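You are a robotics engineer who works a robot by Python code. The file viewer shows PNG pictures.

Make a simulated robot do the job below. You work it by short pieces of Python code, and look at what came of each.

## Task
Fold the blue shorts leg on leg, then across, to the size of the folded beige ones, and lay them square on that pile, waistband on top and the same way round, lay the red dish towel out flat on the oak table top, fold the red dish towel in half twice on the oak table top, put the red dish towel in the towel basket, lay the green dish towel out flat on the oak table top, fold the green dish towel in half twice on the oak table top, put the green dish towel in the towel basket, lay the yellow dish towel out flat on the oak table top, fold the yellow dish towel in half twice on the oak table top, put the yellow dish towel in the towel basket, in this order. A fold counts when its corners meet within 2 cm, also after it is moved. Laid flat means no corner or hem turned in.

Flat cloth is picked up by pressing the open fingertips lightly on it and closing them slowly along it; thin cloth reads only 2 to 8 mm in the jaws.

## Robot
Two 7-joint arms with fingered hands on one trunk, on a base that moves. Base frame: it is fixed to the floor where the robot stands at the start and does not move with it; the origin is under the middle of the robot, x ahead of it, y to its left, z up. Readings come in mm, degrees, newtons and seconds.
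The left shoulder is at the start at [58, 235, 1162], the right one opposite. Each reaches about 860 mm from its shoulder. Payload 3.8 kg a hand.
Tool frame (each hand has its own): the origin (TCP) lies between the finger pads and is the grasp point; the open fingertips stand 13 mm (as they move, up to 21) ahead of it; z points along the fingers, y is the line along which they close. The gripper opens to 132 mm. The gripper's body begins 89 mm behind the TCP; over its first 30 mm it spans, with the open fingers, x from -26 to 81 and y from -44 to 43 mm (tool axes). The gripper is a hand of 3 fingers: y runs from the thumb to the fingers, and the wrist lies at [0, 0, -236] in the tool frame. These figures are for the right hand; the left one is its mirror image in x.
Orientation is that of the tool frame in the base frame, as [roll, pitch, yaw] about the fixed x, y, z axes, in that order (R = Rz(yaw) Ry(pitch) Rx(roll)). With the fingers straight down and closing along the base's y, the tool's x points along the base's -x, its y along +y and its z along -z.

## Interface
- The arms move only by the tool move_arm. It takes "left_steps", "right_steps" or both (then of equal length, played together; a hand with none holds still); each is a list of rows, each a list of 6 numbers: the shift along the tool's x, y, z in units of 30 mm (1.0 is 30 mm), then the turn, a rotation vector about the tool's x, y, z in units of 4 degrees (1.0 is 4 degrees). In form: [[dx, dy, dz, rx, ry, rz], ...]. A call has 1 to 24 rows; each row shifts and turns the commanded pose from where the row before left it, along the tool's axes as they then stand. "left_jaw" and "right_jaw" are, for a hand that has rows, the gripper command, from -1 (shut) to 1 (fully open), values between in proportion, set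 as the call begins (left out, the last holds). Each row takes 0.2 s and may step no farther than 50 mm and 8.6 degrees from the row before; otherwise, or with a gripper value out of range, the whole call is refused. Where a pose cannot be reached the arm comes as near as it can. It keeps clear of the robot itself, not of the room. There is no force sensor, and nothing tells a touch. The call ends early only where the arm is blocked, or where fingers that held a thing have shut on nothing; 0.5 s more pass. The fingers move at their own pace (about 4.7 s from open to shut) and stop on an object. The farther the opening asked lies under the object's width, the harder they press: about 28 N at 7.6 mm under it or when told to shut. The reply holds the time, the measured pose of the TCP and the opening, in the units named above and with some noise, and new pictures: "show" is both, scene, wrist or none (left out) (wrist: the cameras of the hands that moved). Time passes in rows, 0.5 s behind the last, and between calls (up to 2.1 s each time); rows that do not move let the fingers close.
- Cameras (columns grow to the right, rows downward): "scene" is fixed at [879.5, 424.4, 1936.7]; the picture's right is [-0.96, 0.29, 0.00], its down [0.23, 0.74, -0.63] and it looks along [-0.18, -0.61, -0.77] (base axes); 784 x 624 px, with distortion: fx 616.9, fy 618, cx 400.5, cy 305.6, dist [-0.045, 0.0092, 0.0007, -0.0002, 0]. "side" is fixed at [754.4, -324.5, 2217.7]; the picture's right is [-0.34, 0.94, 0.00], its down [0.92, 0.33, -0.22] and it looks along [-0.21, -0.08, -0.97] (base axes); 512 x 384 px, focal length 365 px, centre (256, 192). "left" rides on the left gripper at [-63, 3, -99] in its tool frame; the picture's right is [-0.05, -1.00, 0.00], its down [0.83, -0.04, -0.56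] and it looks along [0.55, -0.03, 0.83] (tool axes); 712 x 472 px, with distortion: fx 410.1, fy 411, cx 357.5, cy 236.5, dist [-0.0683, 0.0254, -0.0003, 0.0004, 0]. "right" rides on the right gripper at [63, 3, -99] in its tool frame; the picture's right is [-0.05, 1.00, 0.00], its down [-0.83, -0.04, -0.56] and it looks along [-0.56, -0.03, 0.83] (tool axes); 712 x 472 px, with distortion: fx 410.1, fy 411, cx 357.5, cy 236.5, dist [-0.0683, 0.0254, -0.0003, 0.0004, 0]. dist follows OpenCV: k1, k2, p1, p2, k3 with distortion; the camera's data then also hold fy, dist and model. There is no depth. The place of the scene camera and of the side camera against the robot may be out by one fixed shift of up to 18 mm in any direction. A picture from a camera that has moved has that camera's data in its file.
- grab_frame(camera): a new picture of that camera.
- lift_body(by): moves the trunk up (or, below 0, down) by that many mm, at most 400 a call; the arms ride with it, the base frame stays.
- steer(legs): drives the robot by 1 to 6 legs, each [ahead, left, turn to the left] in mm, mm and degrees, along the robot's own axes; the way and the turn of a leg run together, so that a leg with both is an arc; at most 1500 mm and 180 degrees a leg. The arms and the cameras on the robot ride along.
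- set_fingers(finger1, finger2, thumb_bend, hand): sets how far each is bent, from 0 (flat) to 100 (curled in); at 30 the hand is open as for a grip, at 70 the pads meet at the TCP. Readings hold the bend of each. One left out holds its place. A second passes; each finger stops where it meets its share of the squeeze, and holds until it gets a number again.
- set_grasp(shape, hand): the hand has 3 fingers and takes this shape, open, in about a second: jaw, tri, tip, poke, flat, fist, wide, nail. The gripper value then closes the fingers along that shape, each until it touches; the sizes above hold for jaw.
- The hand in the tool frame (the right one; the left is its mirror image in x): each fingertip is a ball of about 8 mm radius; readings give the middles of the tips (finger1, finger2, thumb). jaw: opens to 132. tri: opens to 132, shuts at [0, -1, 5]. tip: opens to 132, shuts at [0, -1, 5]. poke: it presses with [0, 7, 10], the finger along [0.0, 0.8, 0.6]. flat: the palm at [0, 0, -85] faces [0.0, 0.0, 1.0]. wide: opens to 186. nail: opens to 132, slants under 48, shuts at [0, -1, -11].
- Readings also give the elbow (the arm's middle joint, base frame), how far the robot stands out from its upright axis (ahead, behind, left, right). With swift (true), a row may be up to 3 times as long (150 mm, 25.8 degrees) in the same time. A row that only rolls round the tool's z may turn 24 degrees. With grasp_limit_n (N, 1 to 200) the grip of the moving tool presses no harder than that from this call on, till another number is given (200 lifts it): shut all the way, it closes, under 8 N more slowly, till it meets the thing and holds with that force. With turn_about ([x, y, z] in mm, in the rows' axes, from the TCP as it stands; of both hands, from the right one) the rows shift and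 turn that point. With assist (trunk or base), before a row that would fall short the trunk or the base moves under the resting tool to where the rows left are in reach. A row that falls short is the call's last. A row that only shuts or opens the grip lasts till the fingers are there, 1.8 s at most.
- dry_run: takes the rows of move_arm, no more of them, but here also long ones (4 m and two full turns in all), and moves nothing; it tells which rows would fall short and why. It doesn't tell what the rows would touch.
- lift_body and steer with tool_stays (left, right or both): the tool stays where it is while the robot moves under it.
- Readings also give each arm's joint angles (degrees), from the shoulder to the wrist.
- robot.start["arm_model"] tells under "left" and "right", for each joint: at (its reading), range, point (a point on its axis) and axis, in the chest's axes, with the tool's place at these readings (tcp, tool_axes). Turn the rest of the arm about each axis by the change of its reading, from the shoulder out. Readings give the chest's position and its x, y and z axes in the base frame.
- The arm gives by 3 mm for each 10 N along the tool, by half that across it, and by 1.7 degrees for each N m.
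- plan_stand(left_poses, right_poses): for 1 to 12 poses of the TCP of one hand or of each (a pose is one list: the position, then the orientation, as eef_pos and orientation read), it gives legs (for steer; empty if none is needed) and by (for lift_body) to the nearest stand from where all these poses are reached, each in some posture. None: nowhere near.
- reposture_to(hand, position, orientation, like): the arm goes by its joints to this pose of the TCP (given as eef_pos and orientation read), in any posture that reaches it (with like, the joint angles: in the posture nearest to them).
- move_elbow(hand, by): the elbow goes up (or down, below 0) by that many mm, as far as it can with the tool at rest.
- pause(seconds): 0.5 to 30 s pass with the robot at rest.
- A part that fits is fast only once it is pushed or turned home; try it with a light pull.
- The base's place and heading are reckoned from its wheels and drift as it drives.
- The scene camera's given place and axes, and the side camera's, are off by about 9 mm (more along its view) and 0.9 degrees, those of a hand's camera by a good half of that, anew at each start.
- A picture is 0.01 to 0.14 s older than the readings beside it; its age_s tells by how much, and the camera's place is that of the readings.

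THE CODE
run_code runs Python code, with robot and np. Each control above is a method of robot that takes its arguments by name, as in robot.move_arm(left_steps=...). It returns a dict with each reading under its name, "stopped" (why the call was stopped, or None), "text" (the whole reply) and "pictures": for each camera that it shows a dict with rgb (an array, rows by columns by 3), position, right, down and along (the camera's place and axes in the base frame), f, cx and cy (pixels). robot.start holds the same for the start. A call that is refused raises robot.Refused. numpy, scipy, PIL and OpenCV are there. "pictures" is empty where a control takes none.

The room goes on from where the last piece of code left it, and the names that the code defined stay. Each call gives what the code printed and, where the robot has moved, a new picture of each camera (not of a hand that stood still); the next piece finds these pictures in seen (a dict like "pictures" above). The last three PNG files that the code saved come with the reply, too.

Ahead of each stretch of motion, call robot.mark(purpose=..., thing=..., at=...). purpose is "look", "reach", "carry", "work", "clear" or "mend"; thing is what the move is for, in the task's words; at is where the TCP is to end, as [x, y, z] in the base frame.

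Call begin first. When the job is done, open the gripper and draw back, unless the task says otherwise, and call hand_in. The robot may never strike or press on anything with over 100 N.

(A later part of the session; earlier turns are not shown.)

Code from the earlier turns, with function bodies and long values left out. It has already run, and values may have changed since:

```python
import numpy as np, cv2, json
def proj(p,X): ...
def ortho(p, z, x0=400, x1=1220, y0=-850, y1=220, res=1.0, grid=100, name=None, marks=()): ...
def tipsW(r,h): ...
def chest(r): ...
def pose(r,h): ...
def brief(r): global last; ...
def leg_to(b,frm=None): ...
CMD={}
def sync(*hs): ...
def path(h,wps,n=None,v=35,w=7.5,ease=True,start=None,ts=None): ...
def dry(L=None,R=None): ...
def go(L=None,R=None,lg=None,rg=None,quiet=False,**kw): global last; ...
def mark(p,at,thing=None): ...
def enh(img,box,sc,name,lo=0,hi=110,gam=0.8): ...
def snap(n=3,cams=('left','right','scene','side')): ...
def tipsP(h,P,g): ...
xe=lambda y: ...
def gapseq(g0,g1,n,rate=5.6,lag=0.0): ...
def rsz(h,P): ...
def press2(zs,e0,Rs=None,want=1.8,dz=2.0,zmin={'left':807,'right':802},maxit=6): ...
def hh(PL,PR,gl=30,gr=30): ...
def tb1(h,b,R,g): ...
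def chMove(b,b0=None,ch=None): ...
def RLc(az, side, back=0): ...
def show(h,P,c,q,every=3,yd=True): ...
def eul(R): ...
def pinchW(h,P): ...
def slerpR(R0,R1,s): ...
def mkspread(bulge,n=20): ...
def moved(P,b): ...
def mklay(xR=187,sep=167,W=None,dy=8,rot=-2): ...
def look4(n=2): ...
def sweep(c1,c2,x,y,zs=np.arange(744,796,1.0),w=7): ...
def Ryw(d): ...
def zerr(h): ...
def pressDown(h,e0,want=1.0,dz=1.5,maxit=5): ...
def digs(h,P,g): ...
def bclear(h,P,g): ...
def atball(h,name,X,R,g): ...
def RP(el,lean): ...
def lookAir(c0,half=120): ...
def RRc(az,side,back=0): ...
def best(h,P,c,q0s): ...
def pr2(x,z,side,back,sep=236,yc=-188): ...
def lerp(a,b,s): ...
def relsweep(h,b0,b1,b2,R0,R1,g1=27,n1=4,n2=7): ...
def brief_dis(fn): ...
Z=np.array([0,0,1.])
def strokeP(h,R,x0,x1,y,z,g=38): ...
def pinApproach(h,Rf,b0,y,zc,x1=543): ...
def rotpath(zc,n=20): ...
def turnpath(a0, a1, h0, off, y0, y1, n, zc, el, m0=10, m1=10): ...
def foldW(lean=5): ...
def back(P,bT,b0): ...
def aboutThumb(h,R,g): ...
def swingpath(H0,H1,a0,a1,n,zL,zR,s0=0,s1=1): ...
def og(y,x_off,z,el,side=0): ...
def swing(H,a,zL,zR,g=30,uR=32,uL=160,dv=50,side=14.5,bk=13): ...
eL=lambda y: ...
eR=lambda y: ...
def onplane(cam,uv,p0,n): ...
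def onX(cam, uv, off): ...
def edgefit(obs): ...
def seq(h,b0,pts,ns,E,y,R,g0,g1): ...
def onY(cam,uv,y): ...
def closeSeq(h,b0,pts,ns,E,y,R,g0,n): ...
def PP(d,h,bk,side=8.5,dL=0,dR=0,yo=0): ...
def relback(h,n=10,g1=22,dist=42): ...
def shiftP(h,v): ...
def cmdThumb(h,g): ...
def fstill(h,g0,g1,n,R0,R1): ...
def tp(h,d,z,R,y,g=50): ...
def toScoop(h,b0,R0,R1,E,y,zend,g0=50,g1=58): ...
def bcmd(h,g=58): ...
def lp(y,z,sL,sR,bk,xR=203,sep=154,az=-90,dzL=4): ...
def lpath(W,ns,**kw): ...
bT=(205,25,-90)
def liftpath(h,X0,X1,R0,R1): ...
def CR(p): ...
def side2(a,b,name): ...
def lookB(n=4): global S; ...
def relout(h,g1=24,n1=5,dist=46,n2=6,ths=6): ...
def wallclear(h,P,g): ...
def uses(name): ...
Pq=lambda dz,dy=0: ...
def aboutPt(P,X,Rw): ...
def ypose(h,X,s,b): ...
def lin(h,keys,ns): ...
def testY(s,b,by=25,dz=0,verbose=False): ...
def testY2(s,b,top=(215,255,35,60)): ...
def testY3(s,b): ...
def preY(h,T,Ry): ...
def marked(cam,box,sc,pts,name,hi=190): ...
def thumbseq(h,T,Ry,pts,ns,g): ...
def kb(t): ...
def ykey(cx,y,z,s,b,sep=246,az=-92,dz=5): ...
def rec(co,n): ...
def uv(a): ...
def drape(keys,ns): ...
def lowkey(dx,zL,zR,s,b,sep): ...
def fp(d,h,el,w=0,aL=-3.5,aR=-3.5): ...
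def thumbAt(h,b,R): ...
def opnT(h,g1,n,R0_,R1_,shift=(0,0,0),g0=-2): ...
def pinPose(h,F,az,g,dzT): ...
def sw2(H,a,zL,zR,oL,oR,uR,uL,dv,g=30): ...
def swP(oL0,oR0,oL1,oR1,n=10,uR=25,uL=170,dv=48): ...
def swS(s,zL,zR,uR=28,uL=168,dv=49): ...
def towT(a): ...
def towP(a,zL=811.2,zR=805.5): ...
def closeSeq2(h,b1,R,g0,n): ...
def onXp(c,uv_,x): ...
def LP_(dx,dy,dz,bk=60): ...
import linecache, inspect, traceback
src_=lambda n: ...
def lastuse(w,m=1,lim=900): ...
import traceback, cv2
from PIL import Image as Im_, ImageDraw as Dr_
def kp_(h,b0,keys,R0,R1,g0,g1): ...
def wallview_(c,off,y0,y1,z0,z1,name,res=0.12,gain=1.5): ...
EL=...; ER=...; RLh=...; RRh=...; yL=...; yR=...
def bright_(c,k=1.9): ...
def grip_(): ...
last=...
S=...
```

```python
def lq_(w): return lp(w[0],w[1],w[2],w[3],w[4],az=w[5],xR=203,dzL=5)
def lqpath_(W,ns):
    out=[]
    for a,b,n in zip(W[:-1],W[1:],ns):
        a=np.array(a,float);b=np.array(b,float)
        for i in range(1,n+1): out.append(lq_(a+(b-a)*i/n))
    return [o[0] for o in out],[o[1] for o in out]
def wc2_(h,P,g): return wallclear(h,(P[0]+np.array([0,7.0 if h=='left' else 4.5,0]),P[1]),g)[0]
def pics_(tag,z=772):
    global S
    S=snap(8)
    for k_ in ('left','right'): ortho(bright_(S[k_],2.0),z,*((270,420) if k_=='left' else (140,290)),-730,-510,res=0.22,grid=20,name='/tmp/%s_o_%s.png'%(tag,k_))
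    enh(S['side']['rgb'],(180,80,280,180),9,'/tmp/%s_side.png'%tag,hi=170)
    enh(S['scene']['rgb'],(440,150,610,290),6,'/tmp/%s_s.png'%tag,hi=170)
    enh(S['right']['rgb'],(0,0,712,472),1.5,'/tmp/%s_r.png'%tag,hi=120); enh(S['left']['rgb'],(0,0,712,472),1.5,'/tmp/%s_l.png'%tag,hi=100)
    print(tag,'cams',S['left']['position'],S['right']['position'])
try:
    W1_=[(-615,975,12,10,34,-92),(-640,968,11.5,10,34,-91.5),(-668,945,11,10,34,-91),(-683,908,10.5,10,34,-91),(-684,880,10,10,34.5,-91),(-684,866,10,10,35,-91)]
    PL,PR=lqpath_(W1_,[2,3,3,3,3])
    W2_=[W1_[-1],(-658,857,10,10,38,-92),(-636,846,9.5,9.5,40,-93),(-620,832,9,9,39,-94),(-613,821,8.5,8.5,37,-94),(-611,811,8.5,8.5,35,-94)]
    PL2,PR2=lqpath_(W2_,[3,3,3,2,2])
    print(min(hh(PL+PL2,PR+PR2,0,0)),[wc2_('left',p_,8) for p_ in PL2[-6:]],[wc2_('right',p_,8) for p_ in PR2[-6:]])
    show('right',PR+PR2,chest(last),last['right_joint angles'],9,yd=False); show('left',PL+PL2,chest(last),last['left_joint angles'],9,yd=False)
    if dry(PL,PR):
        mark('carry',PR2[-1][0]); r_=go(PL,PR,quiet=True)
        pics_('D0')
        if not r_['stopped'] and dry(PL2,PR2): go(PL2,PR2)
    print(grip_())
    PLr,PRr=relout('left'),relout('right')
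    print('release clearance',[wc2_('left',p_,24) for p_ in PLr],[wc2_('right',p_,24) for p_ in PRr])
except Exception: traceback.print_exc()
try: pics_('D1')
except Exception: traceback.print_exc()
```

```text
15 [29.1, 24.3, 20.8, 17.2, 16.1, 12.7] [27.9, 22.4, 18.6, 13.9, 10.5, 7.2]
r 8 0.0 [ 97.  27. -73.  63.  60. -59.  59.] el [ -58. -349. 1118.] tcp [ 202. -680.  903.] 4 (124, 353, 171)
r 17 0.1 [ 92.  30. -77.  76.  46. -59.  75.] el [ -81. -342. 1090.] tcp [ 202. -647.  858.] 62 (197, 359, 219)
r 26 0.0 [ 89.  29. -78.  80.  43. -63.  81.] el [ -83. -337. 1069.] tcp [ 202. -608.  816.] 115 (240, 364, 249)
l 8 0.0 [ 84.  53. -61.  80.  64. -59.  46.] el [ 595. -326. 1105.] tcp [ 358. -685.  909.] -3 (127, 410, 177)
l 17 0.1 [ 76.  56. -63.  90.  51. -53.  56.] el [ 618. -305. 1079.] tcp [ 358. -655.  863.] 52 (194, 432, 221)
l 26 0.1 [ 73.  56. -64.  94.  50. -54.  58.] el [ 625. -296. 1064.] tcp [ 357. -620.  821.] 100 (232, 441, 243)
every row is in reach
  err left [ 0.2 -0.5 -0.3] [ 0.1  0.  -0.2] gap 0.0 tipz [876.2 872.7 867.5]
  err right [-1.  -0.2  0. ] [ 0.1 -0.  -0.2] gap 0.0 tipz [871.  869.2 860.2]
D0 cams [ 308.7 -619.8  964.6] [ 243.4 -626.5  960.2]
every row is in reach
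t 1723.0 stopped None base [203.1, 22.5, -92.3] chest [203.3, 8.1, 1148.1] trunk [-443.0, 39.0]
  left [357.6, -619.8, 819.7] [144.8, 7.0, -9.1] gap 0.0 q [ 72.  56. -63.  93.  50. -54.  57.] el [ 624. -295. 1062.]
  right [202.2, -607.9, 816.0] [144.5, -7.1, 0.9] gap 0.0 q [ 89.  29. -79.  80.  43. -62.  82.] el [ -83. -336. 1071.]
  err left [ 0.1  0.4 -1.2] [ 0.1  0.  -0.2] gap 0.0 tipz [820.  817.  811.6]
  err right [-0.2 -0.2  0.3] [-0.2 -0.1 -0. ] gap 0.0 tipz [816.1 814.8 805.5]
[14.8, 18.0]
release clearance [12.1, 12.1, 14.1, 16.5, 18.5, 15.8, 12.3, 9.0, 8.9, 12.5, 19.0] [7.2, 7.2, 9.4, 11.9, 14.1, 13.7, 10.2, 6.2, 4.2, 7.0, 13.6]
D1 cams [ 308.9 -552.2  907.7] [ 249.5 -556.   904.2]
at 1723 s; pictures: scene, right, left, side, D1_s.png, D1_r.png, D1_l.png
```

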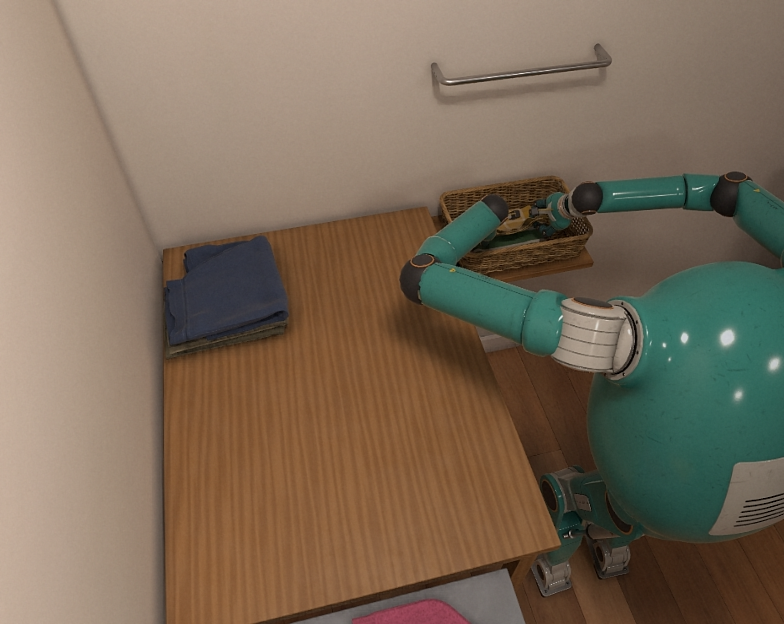

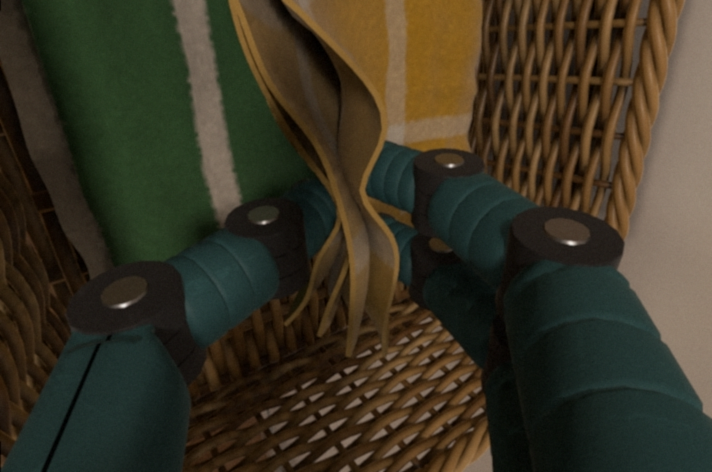

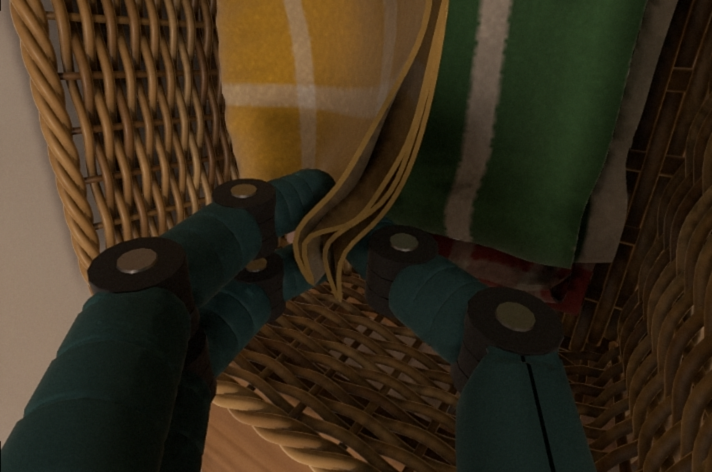

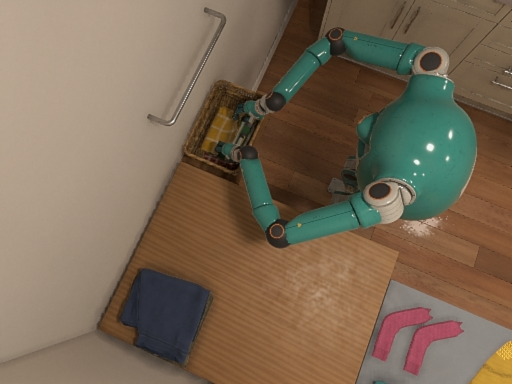

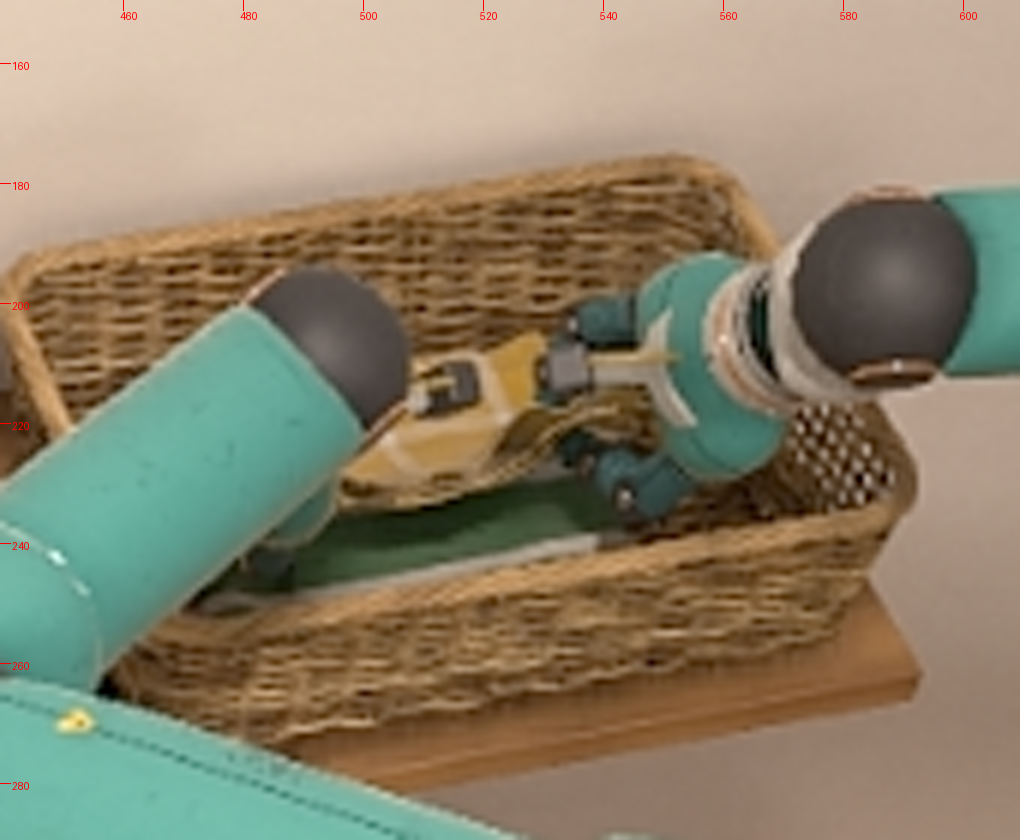

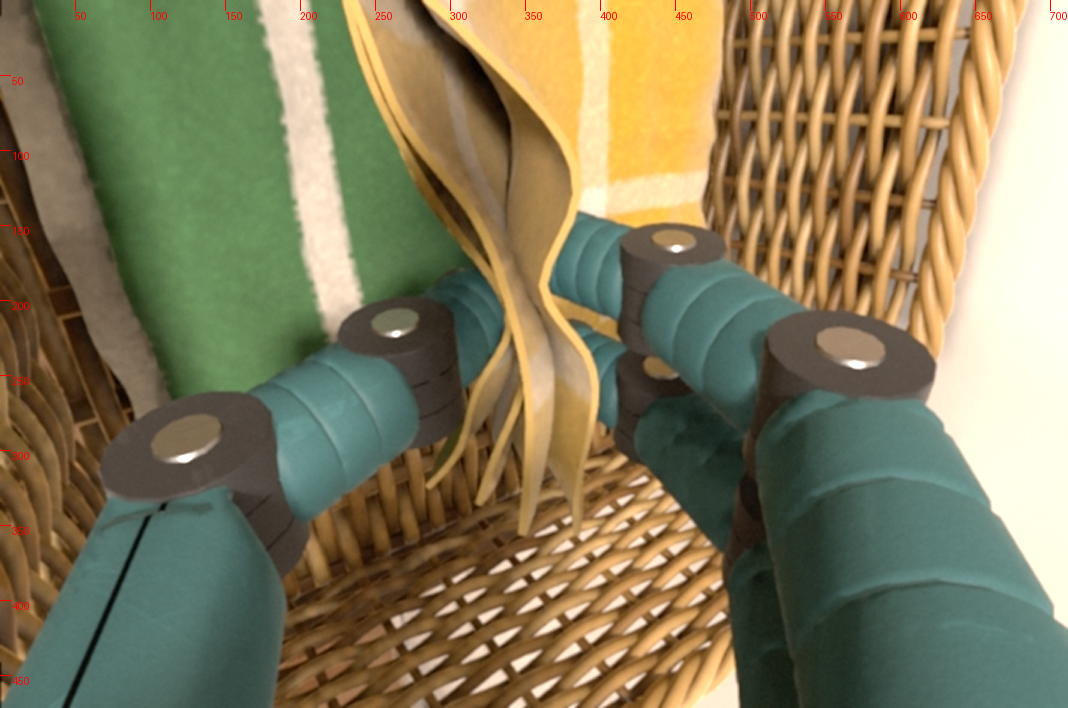

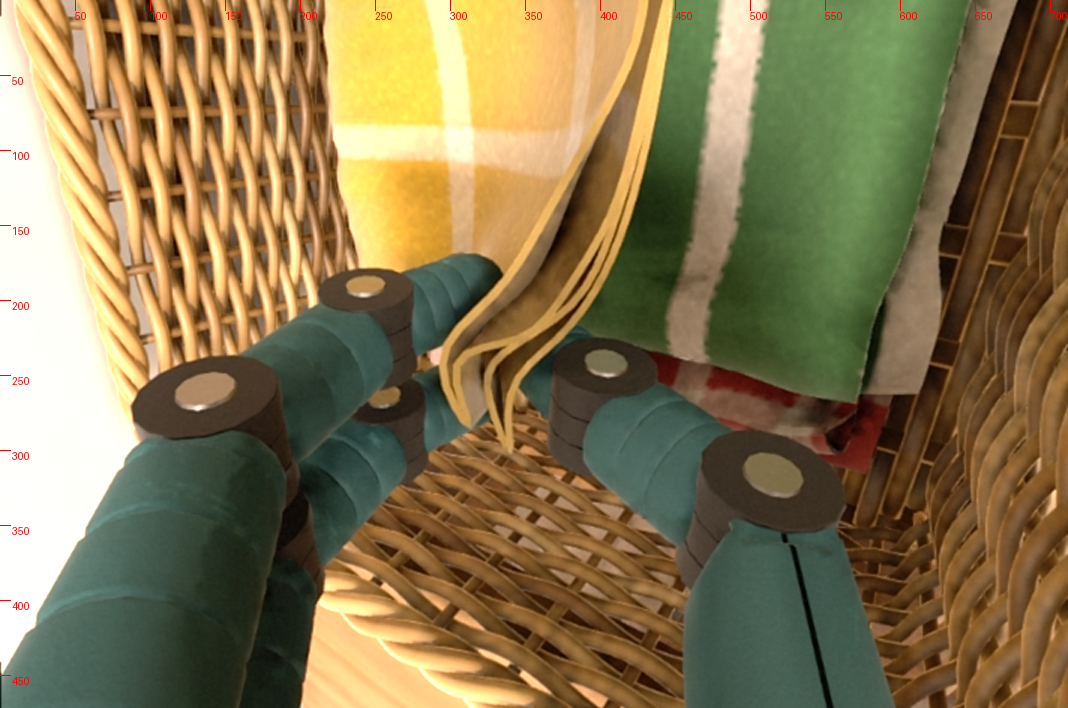

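View /tmp/D1_o_right.png

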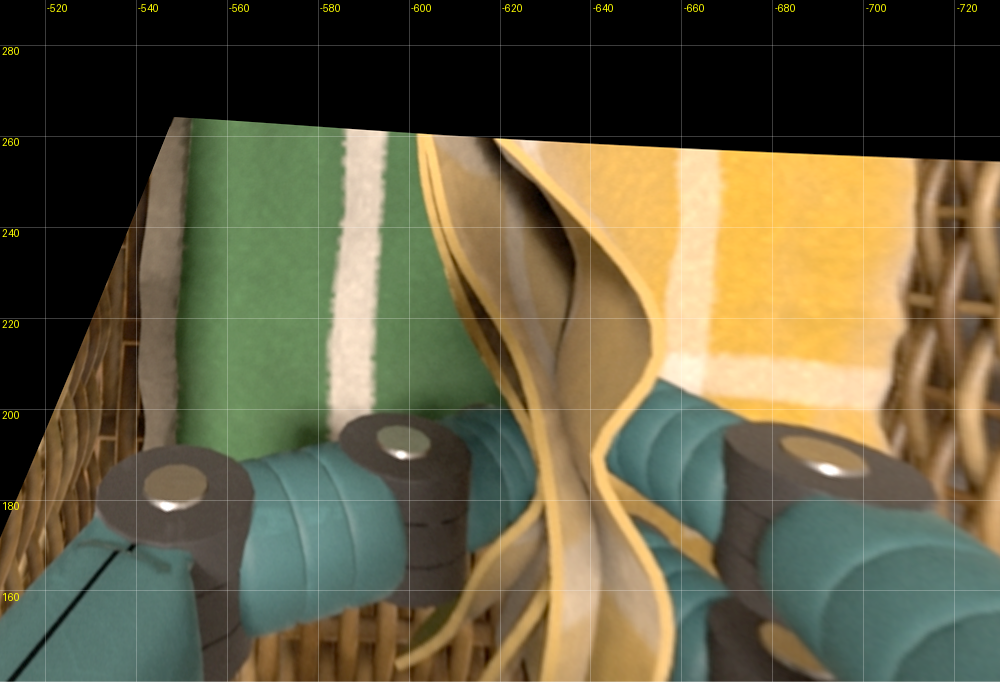

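View /tmp/D1_o_left.png

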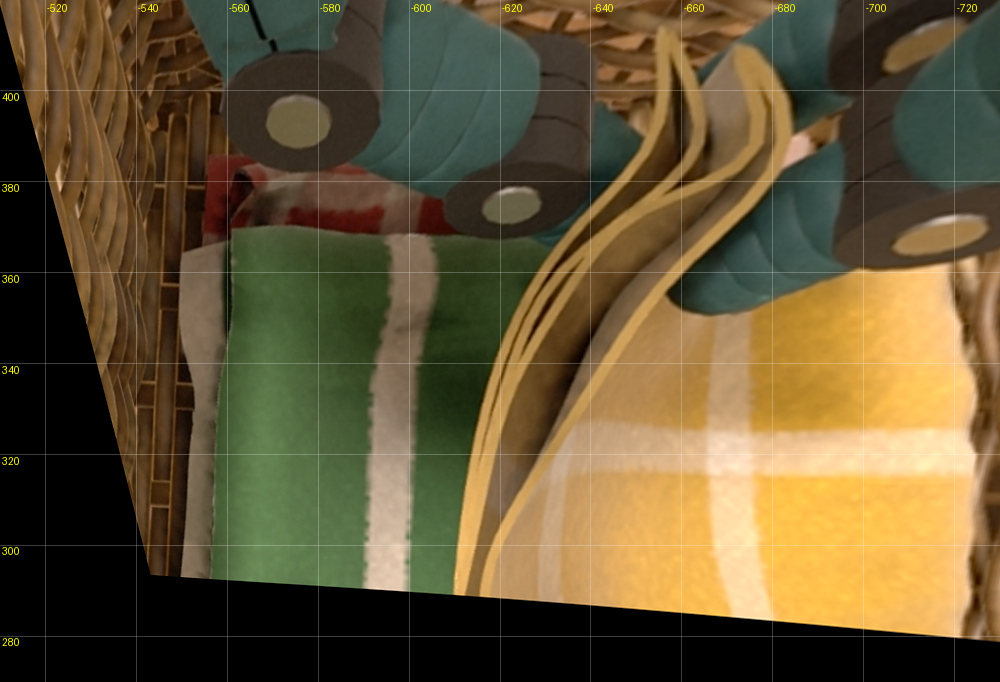

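View /tmp/D1_side.png

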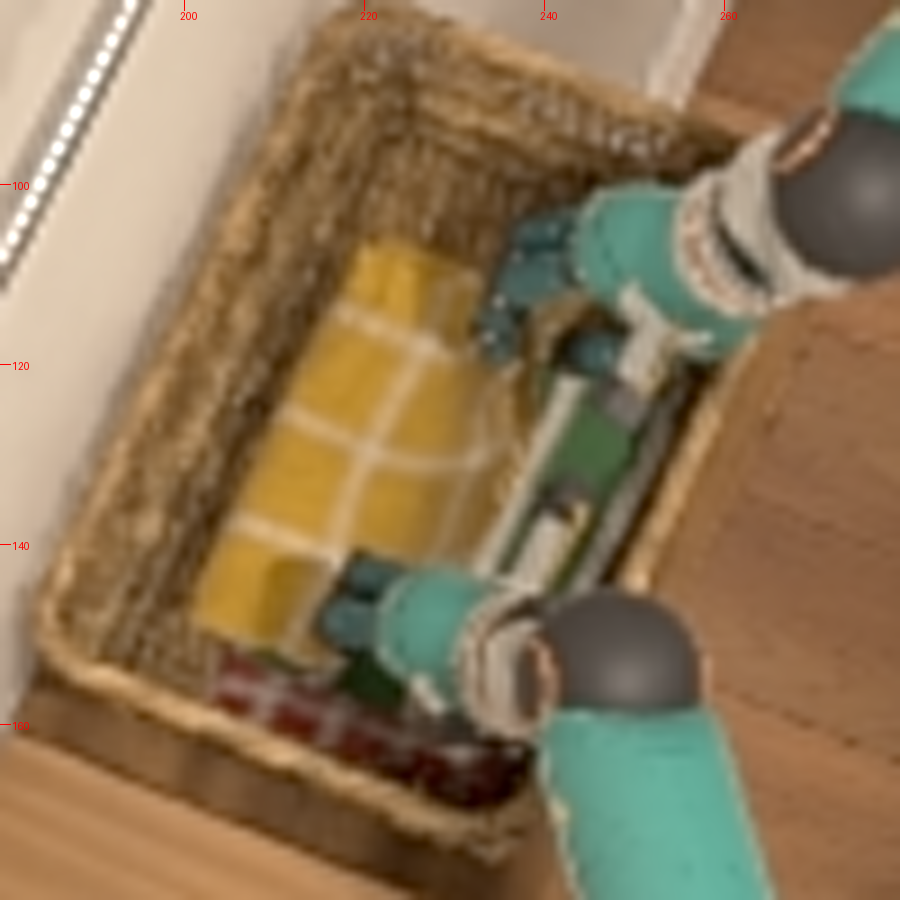

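```python
VW_={}
def view_(tag):
    global S
    S=snap(14); VW_[tag]=S
    ortho(bright_(S['right'],2.2),775,150,230,-605,-525,res=0.08,grid=10,name='/tmp/%s_cr.png'%tag)
    ortho(bright_(S['left'],2.4),778,325,405,-625,-545,res=0.08,grid=10,name='/tmp/%s_cl.png'%tag)
    for k_ in ('left','right'): ortho(bright_(S[k_],2.0),775,*((270,420) if k_=='left' else (140,290)),-730,-510,res=0.22,grid=20,name='/tmp/%s_o_%s.png'%(tag,k_))
    enh(S['side']['rgb'],(180,80,280,180),9,'/tmp/%s_side.png'%tag,hi=170)
    enh(S['scene']['rgb'],(440,150,610,290),6,'/tmp/%s_s.png'%tag,hi=170)
    enh(S['right']['rgb'],(0,0,712,472),1.5,'/tmp/%s_r.png'%tag,hi=120); enh(S['left']['rgb'],(0,0,712,472),1.5,'/tmp/%s_l.png'%tag,hi=100)
    print(tag,'cams',S['left']['position'],S['right']['position'])
try:
    PL,PR=relout('left'),relout('right')
    mark('clear',PR[-1][0]); r_=go(PL,PR,lg=24,rg=24,grasp_limit_n=200)
    view_('E1')
    if not r_['stopped']:
        for tag_,(dx_,dy_,dz_) in (('E2',(22,4,26)),('E3',(34,8,16))):
            PL=path('left',[(CMD['left'][0]+np.array([dx_,dy_,dz_]),CMD['left'][1])],n=4); PR=path('right',[(CMD['right'][0]+np.array([-dx_,dy_,dz_]),CMD['right'][1])],n=4)
            print([wc2_('right',p_,24) for p_ in PR],[bclear('right',p_,24)[0] for p_ in PR],[bclear('left',p_,24)[0] for p_ in PL])
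            mark('clear',PR[-1][0]); r_=go(PL,PR,quiet=True)
            view_(tag_)
            if r_['stopped']: break
    print(tipsW(last,'left'),tipsW(last,'right'))
except Exception: traceback.print_exc()
```

```text
t 1726.3 stopped None base [203.1, 22.5, -92.3] chest [203.3, 8.1, 1148.0] trunk [-443.0, 39.0]
  left [365.2, -601.0, 867.7] [144.7, 7.0, -9.1] gap 24.2 q [ 74.  62. -62. 102.  53. -58.  59.] el [ 645. -287. 1090.]
  right [197.0, -587.4, 863.1] [144.5, -7.1, 0.9] gap 23.8 q [ 91.  33. -76.  90.  45. -69.  83.] el [-103. -337. 1094.]
  err left [-0.4 -0.2 -0.8] [ 0.   0.  -0.2] gap 24.2 tipz [876.4 873.8 852.5]
  err right [ 0.  -0.1 -0.2] [-0.2 -0.1 -0. ] gap 23.8 tipz [871.9 869.  847.7]
E1 cams [ 316.6 -533.2  955.8] [ 244.3 -535.5  951.5]
[17.8, 26.4, 35.0, 39.3] [23, 30, 38, 42] [36, 39, 39, 39]
  err left [ 0.7 -0.4 -0.6] [-0.  -0.1 -0.2] gap 24.2 tipz [902.6 900.  878.7]
  err right [-0.3  0.1  0.3] [-0.2 -0.1 -0. ] gap 23.8 tipz [898.4 895.5 874.2]
E2 cams [ 339.5 -529.2  982. ] [ 222.  -531.4  978. ]
[40.8, 43.9, 47.4, 49.3] [44, 49, 53, 56] [37, 37, 40, 42]
  err left [ 0.2 -0.1 -0.7] [ 0.   0.  -0.3] gap 24.2 tipz [918.5 915.9 894.6]
  err right [0.  0.3 0.1] [-0.2 -0.1 -0. ] gap 23.8 tipz [914.2 911.3 890. ]
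E3 cams [ 373.2 -521.   997.9] [ 188.5 -523.2  993.8]
[[ 407.4 -605.8  918.5]
 [ 431.3 -609.8  915.9]
 [ 421.9 -574.   894.6]] [[ 152.4 -593.8  914.2]
 [ 128.7 -594.7  911.3]
 [ 142.5 -560.1  890. ]]
at 1729 s; pictures: scene, right, left, side, E3_s.png, E3_r.png, E3_l.png
```

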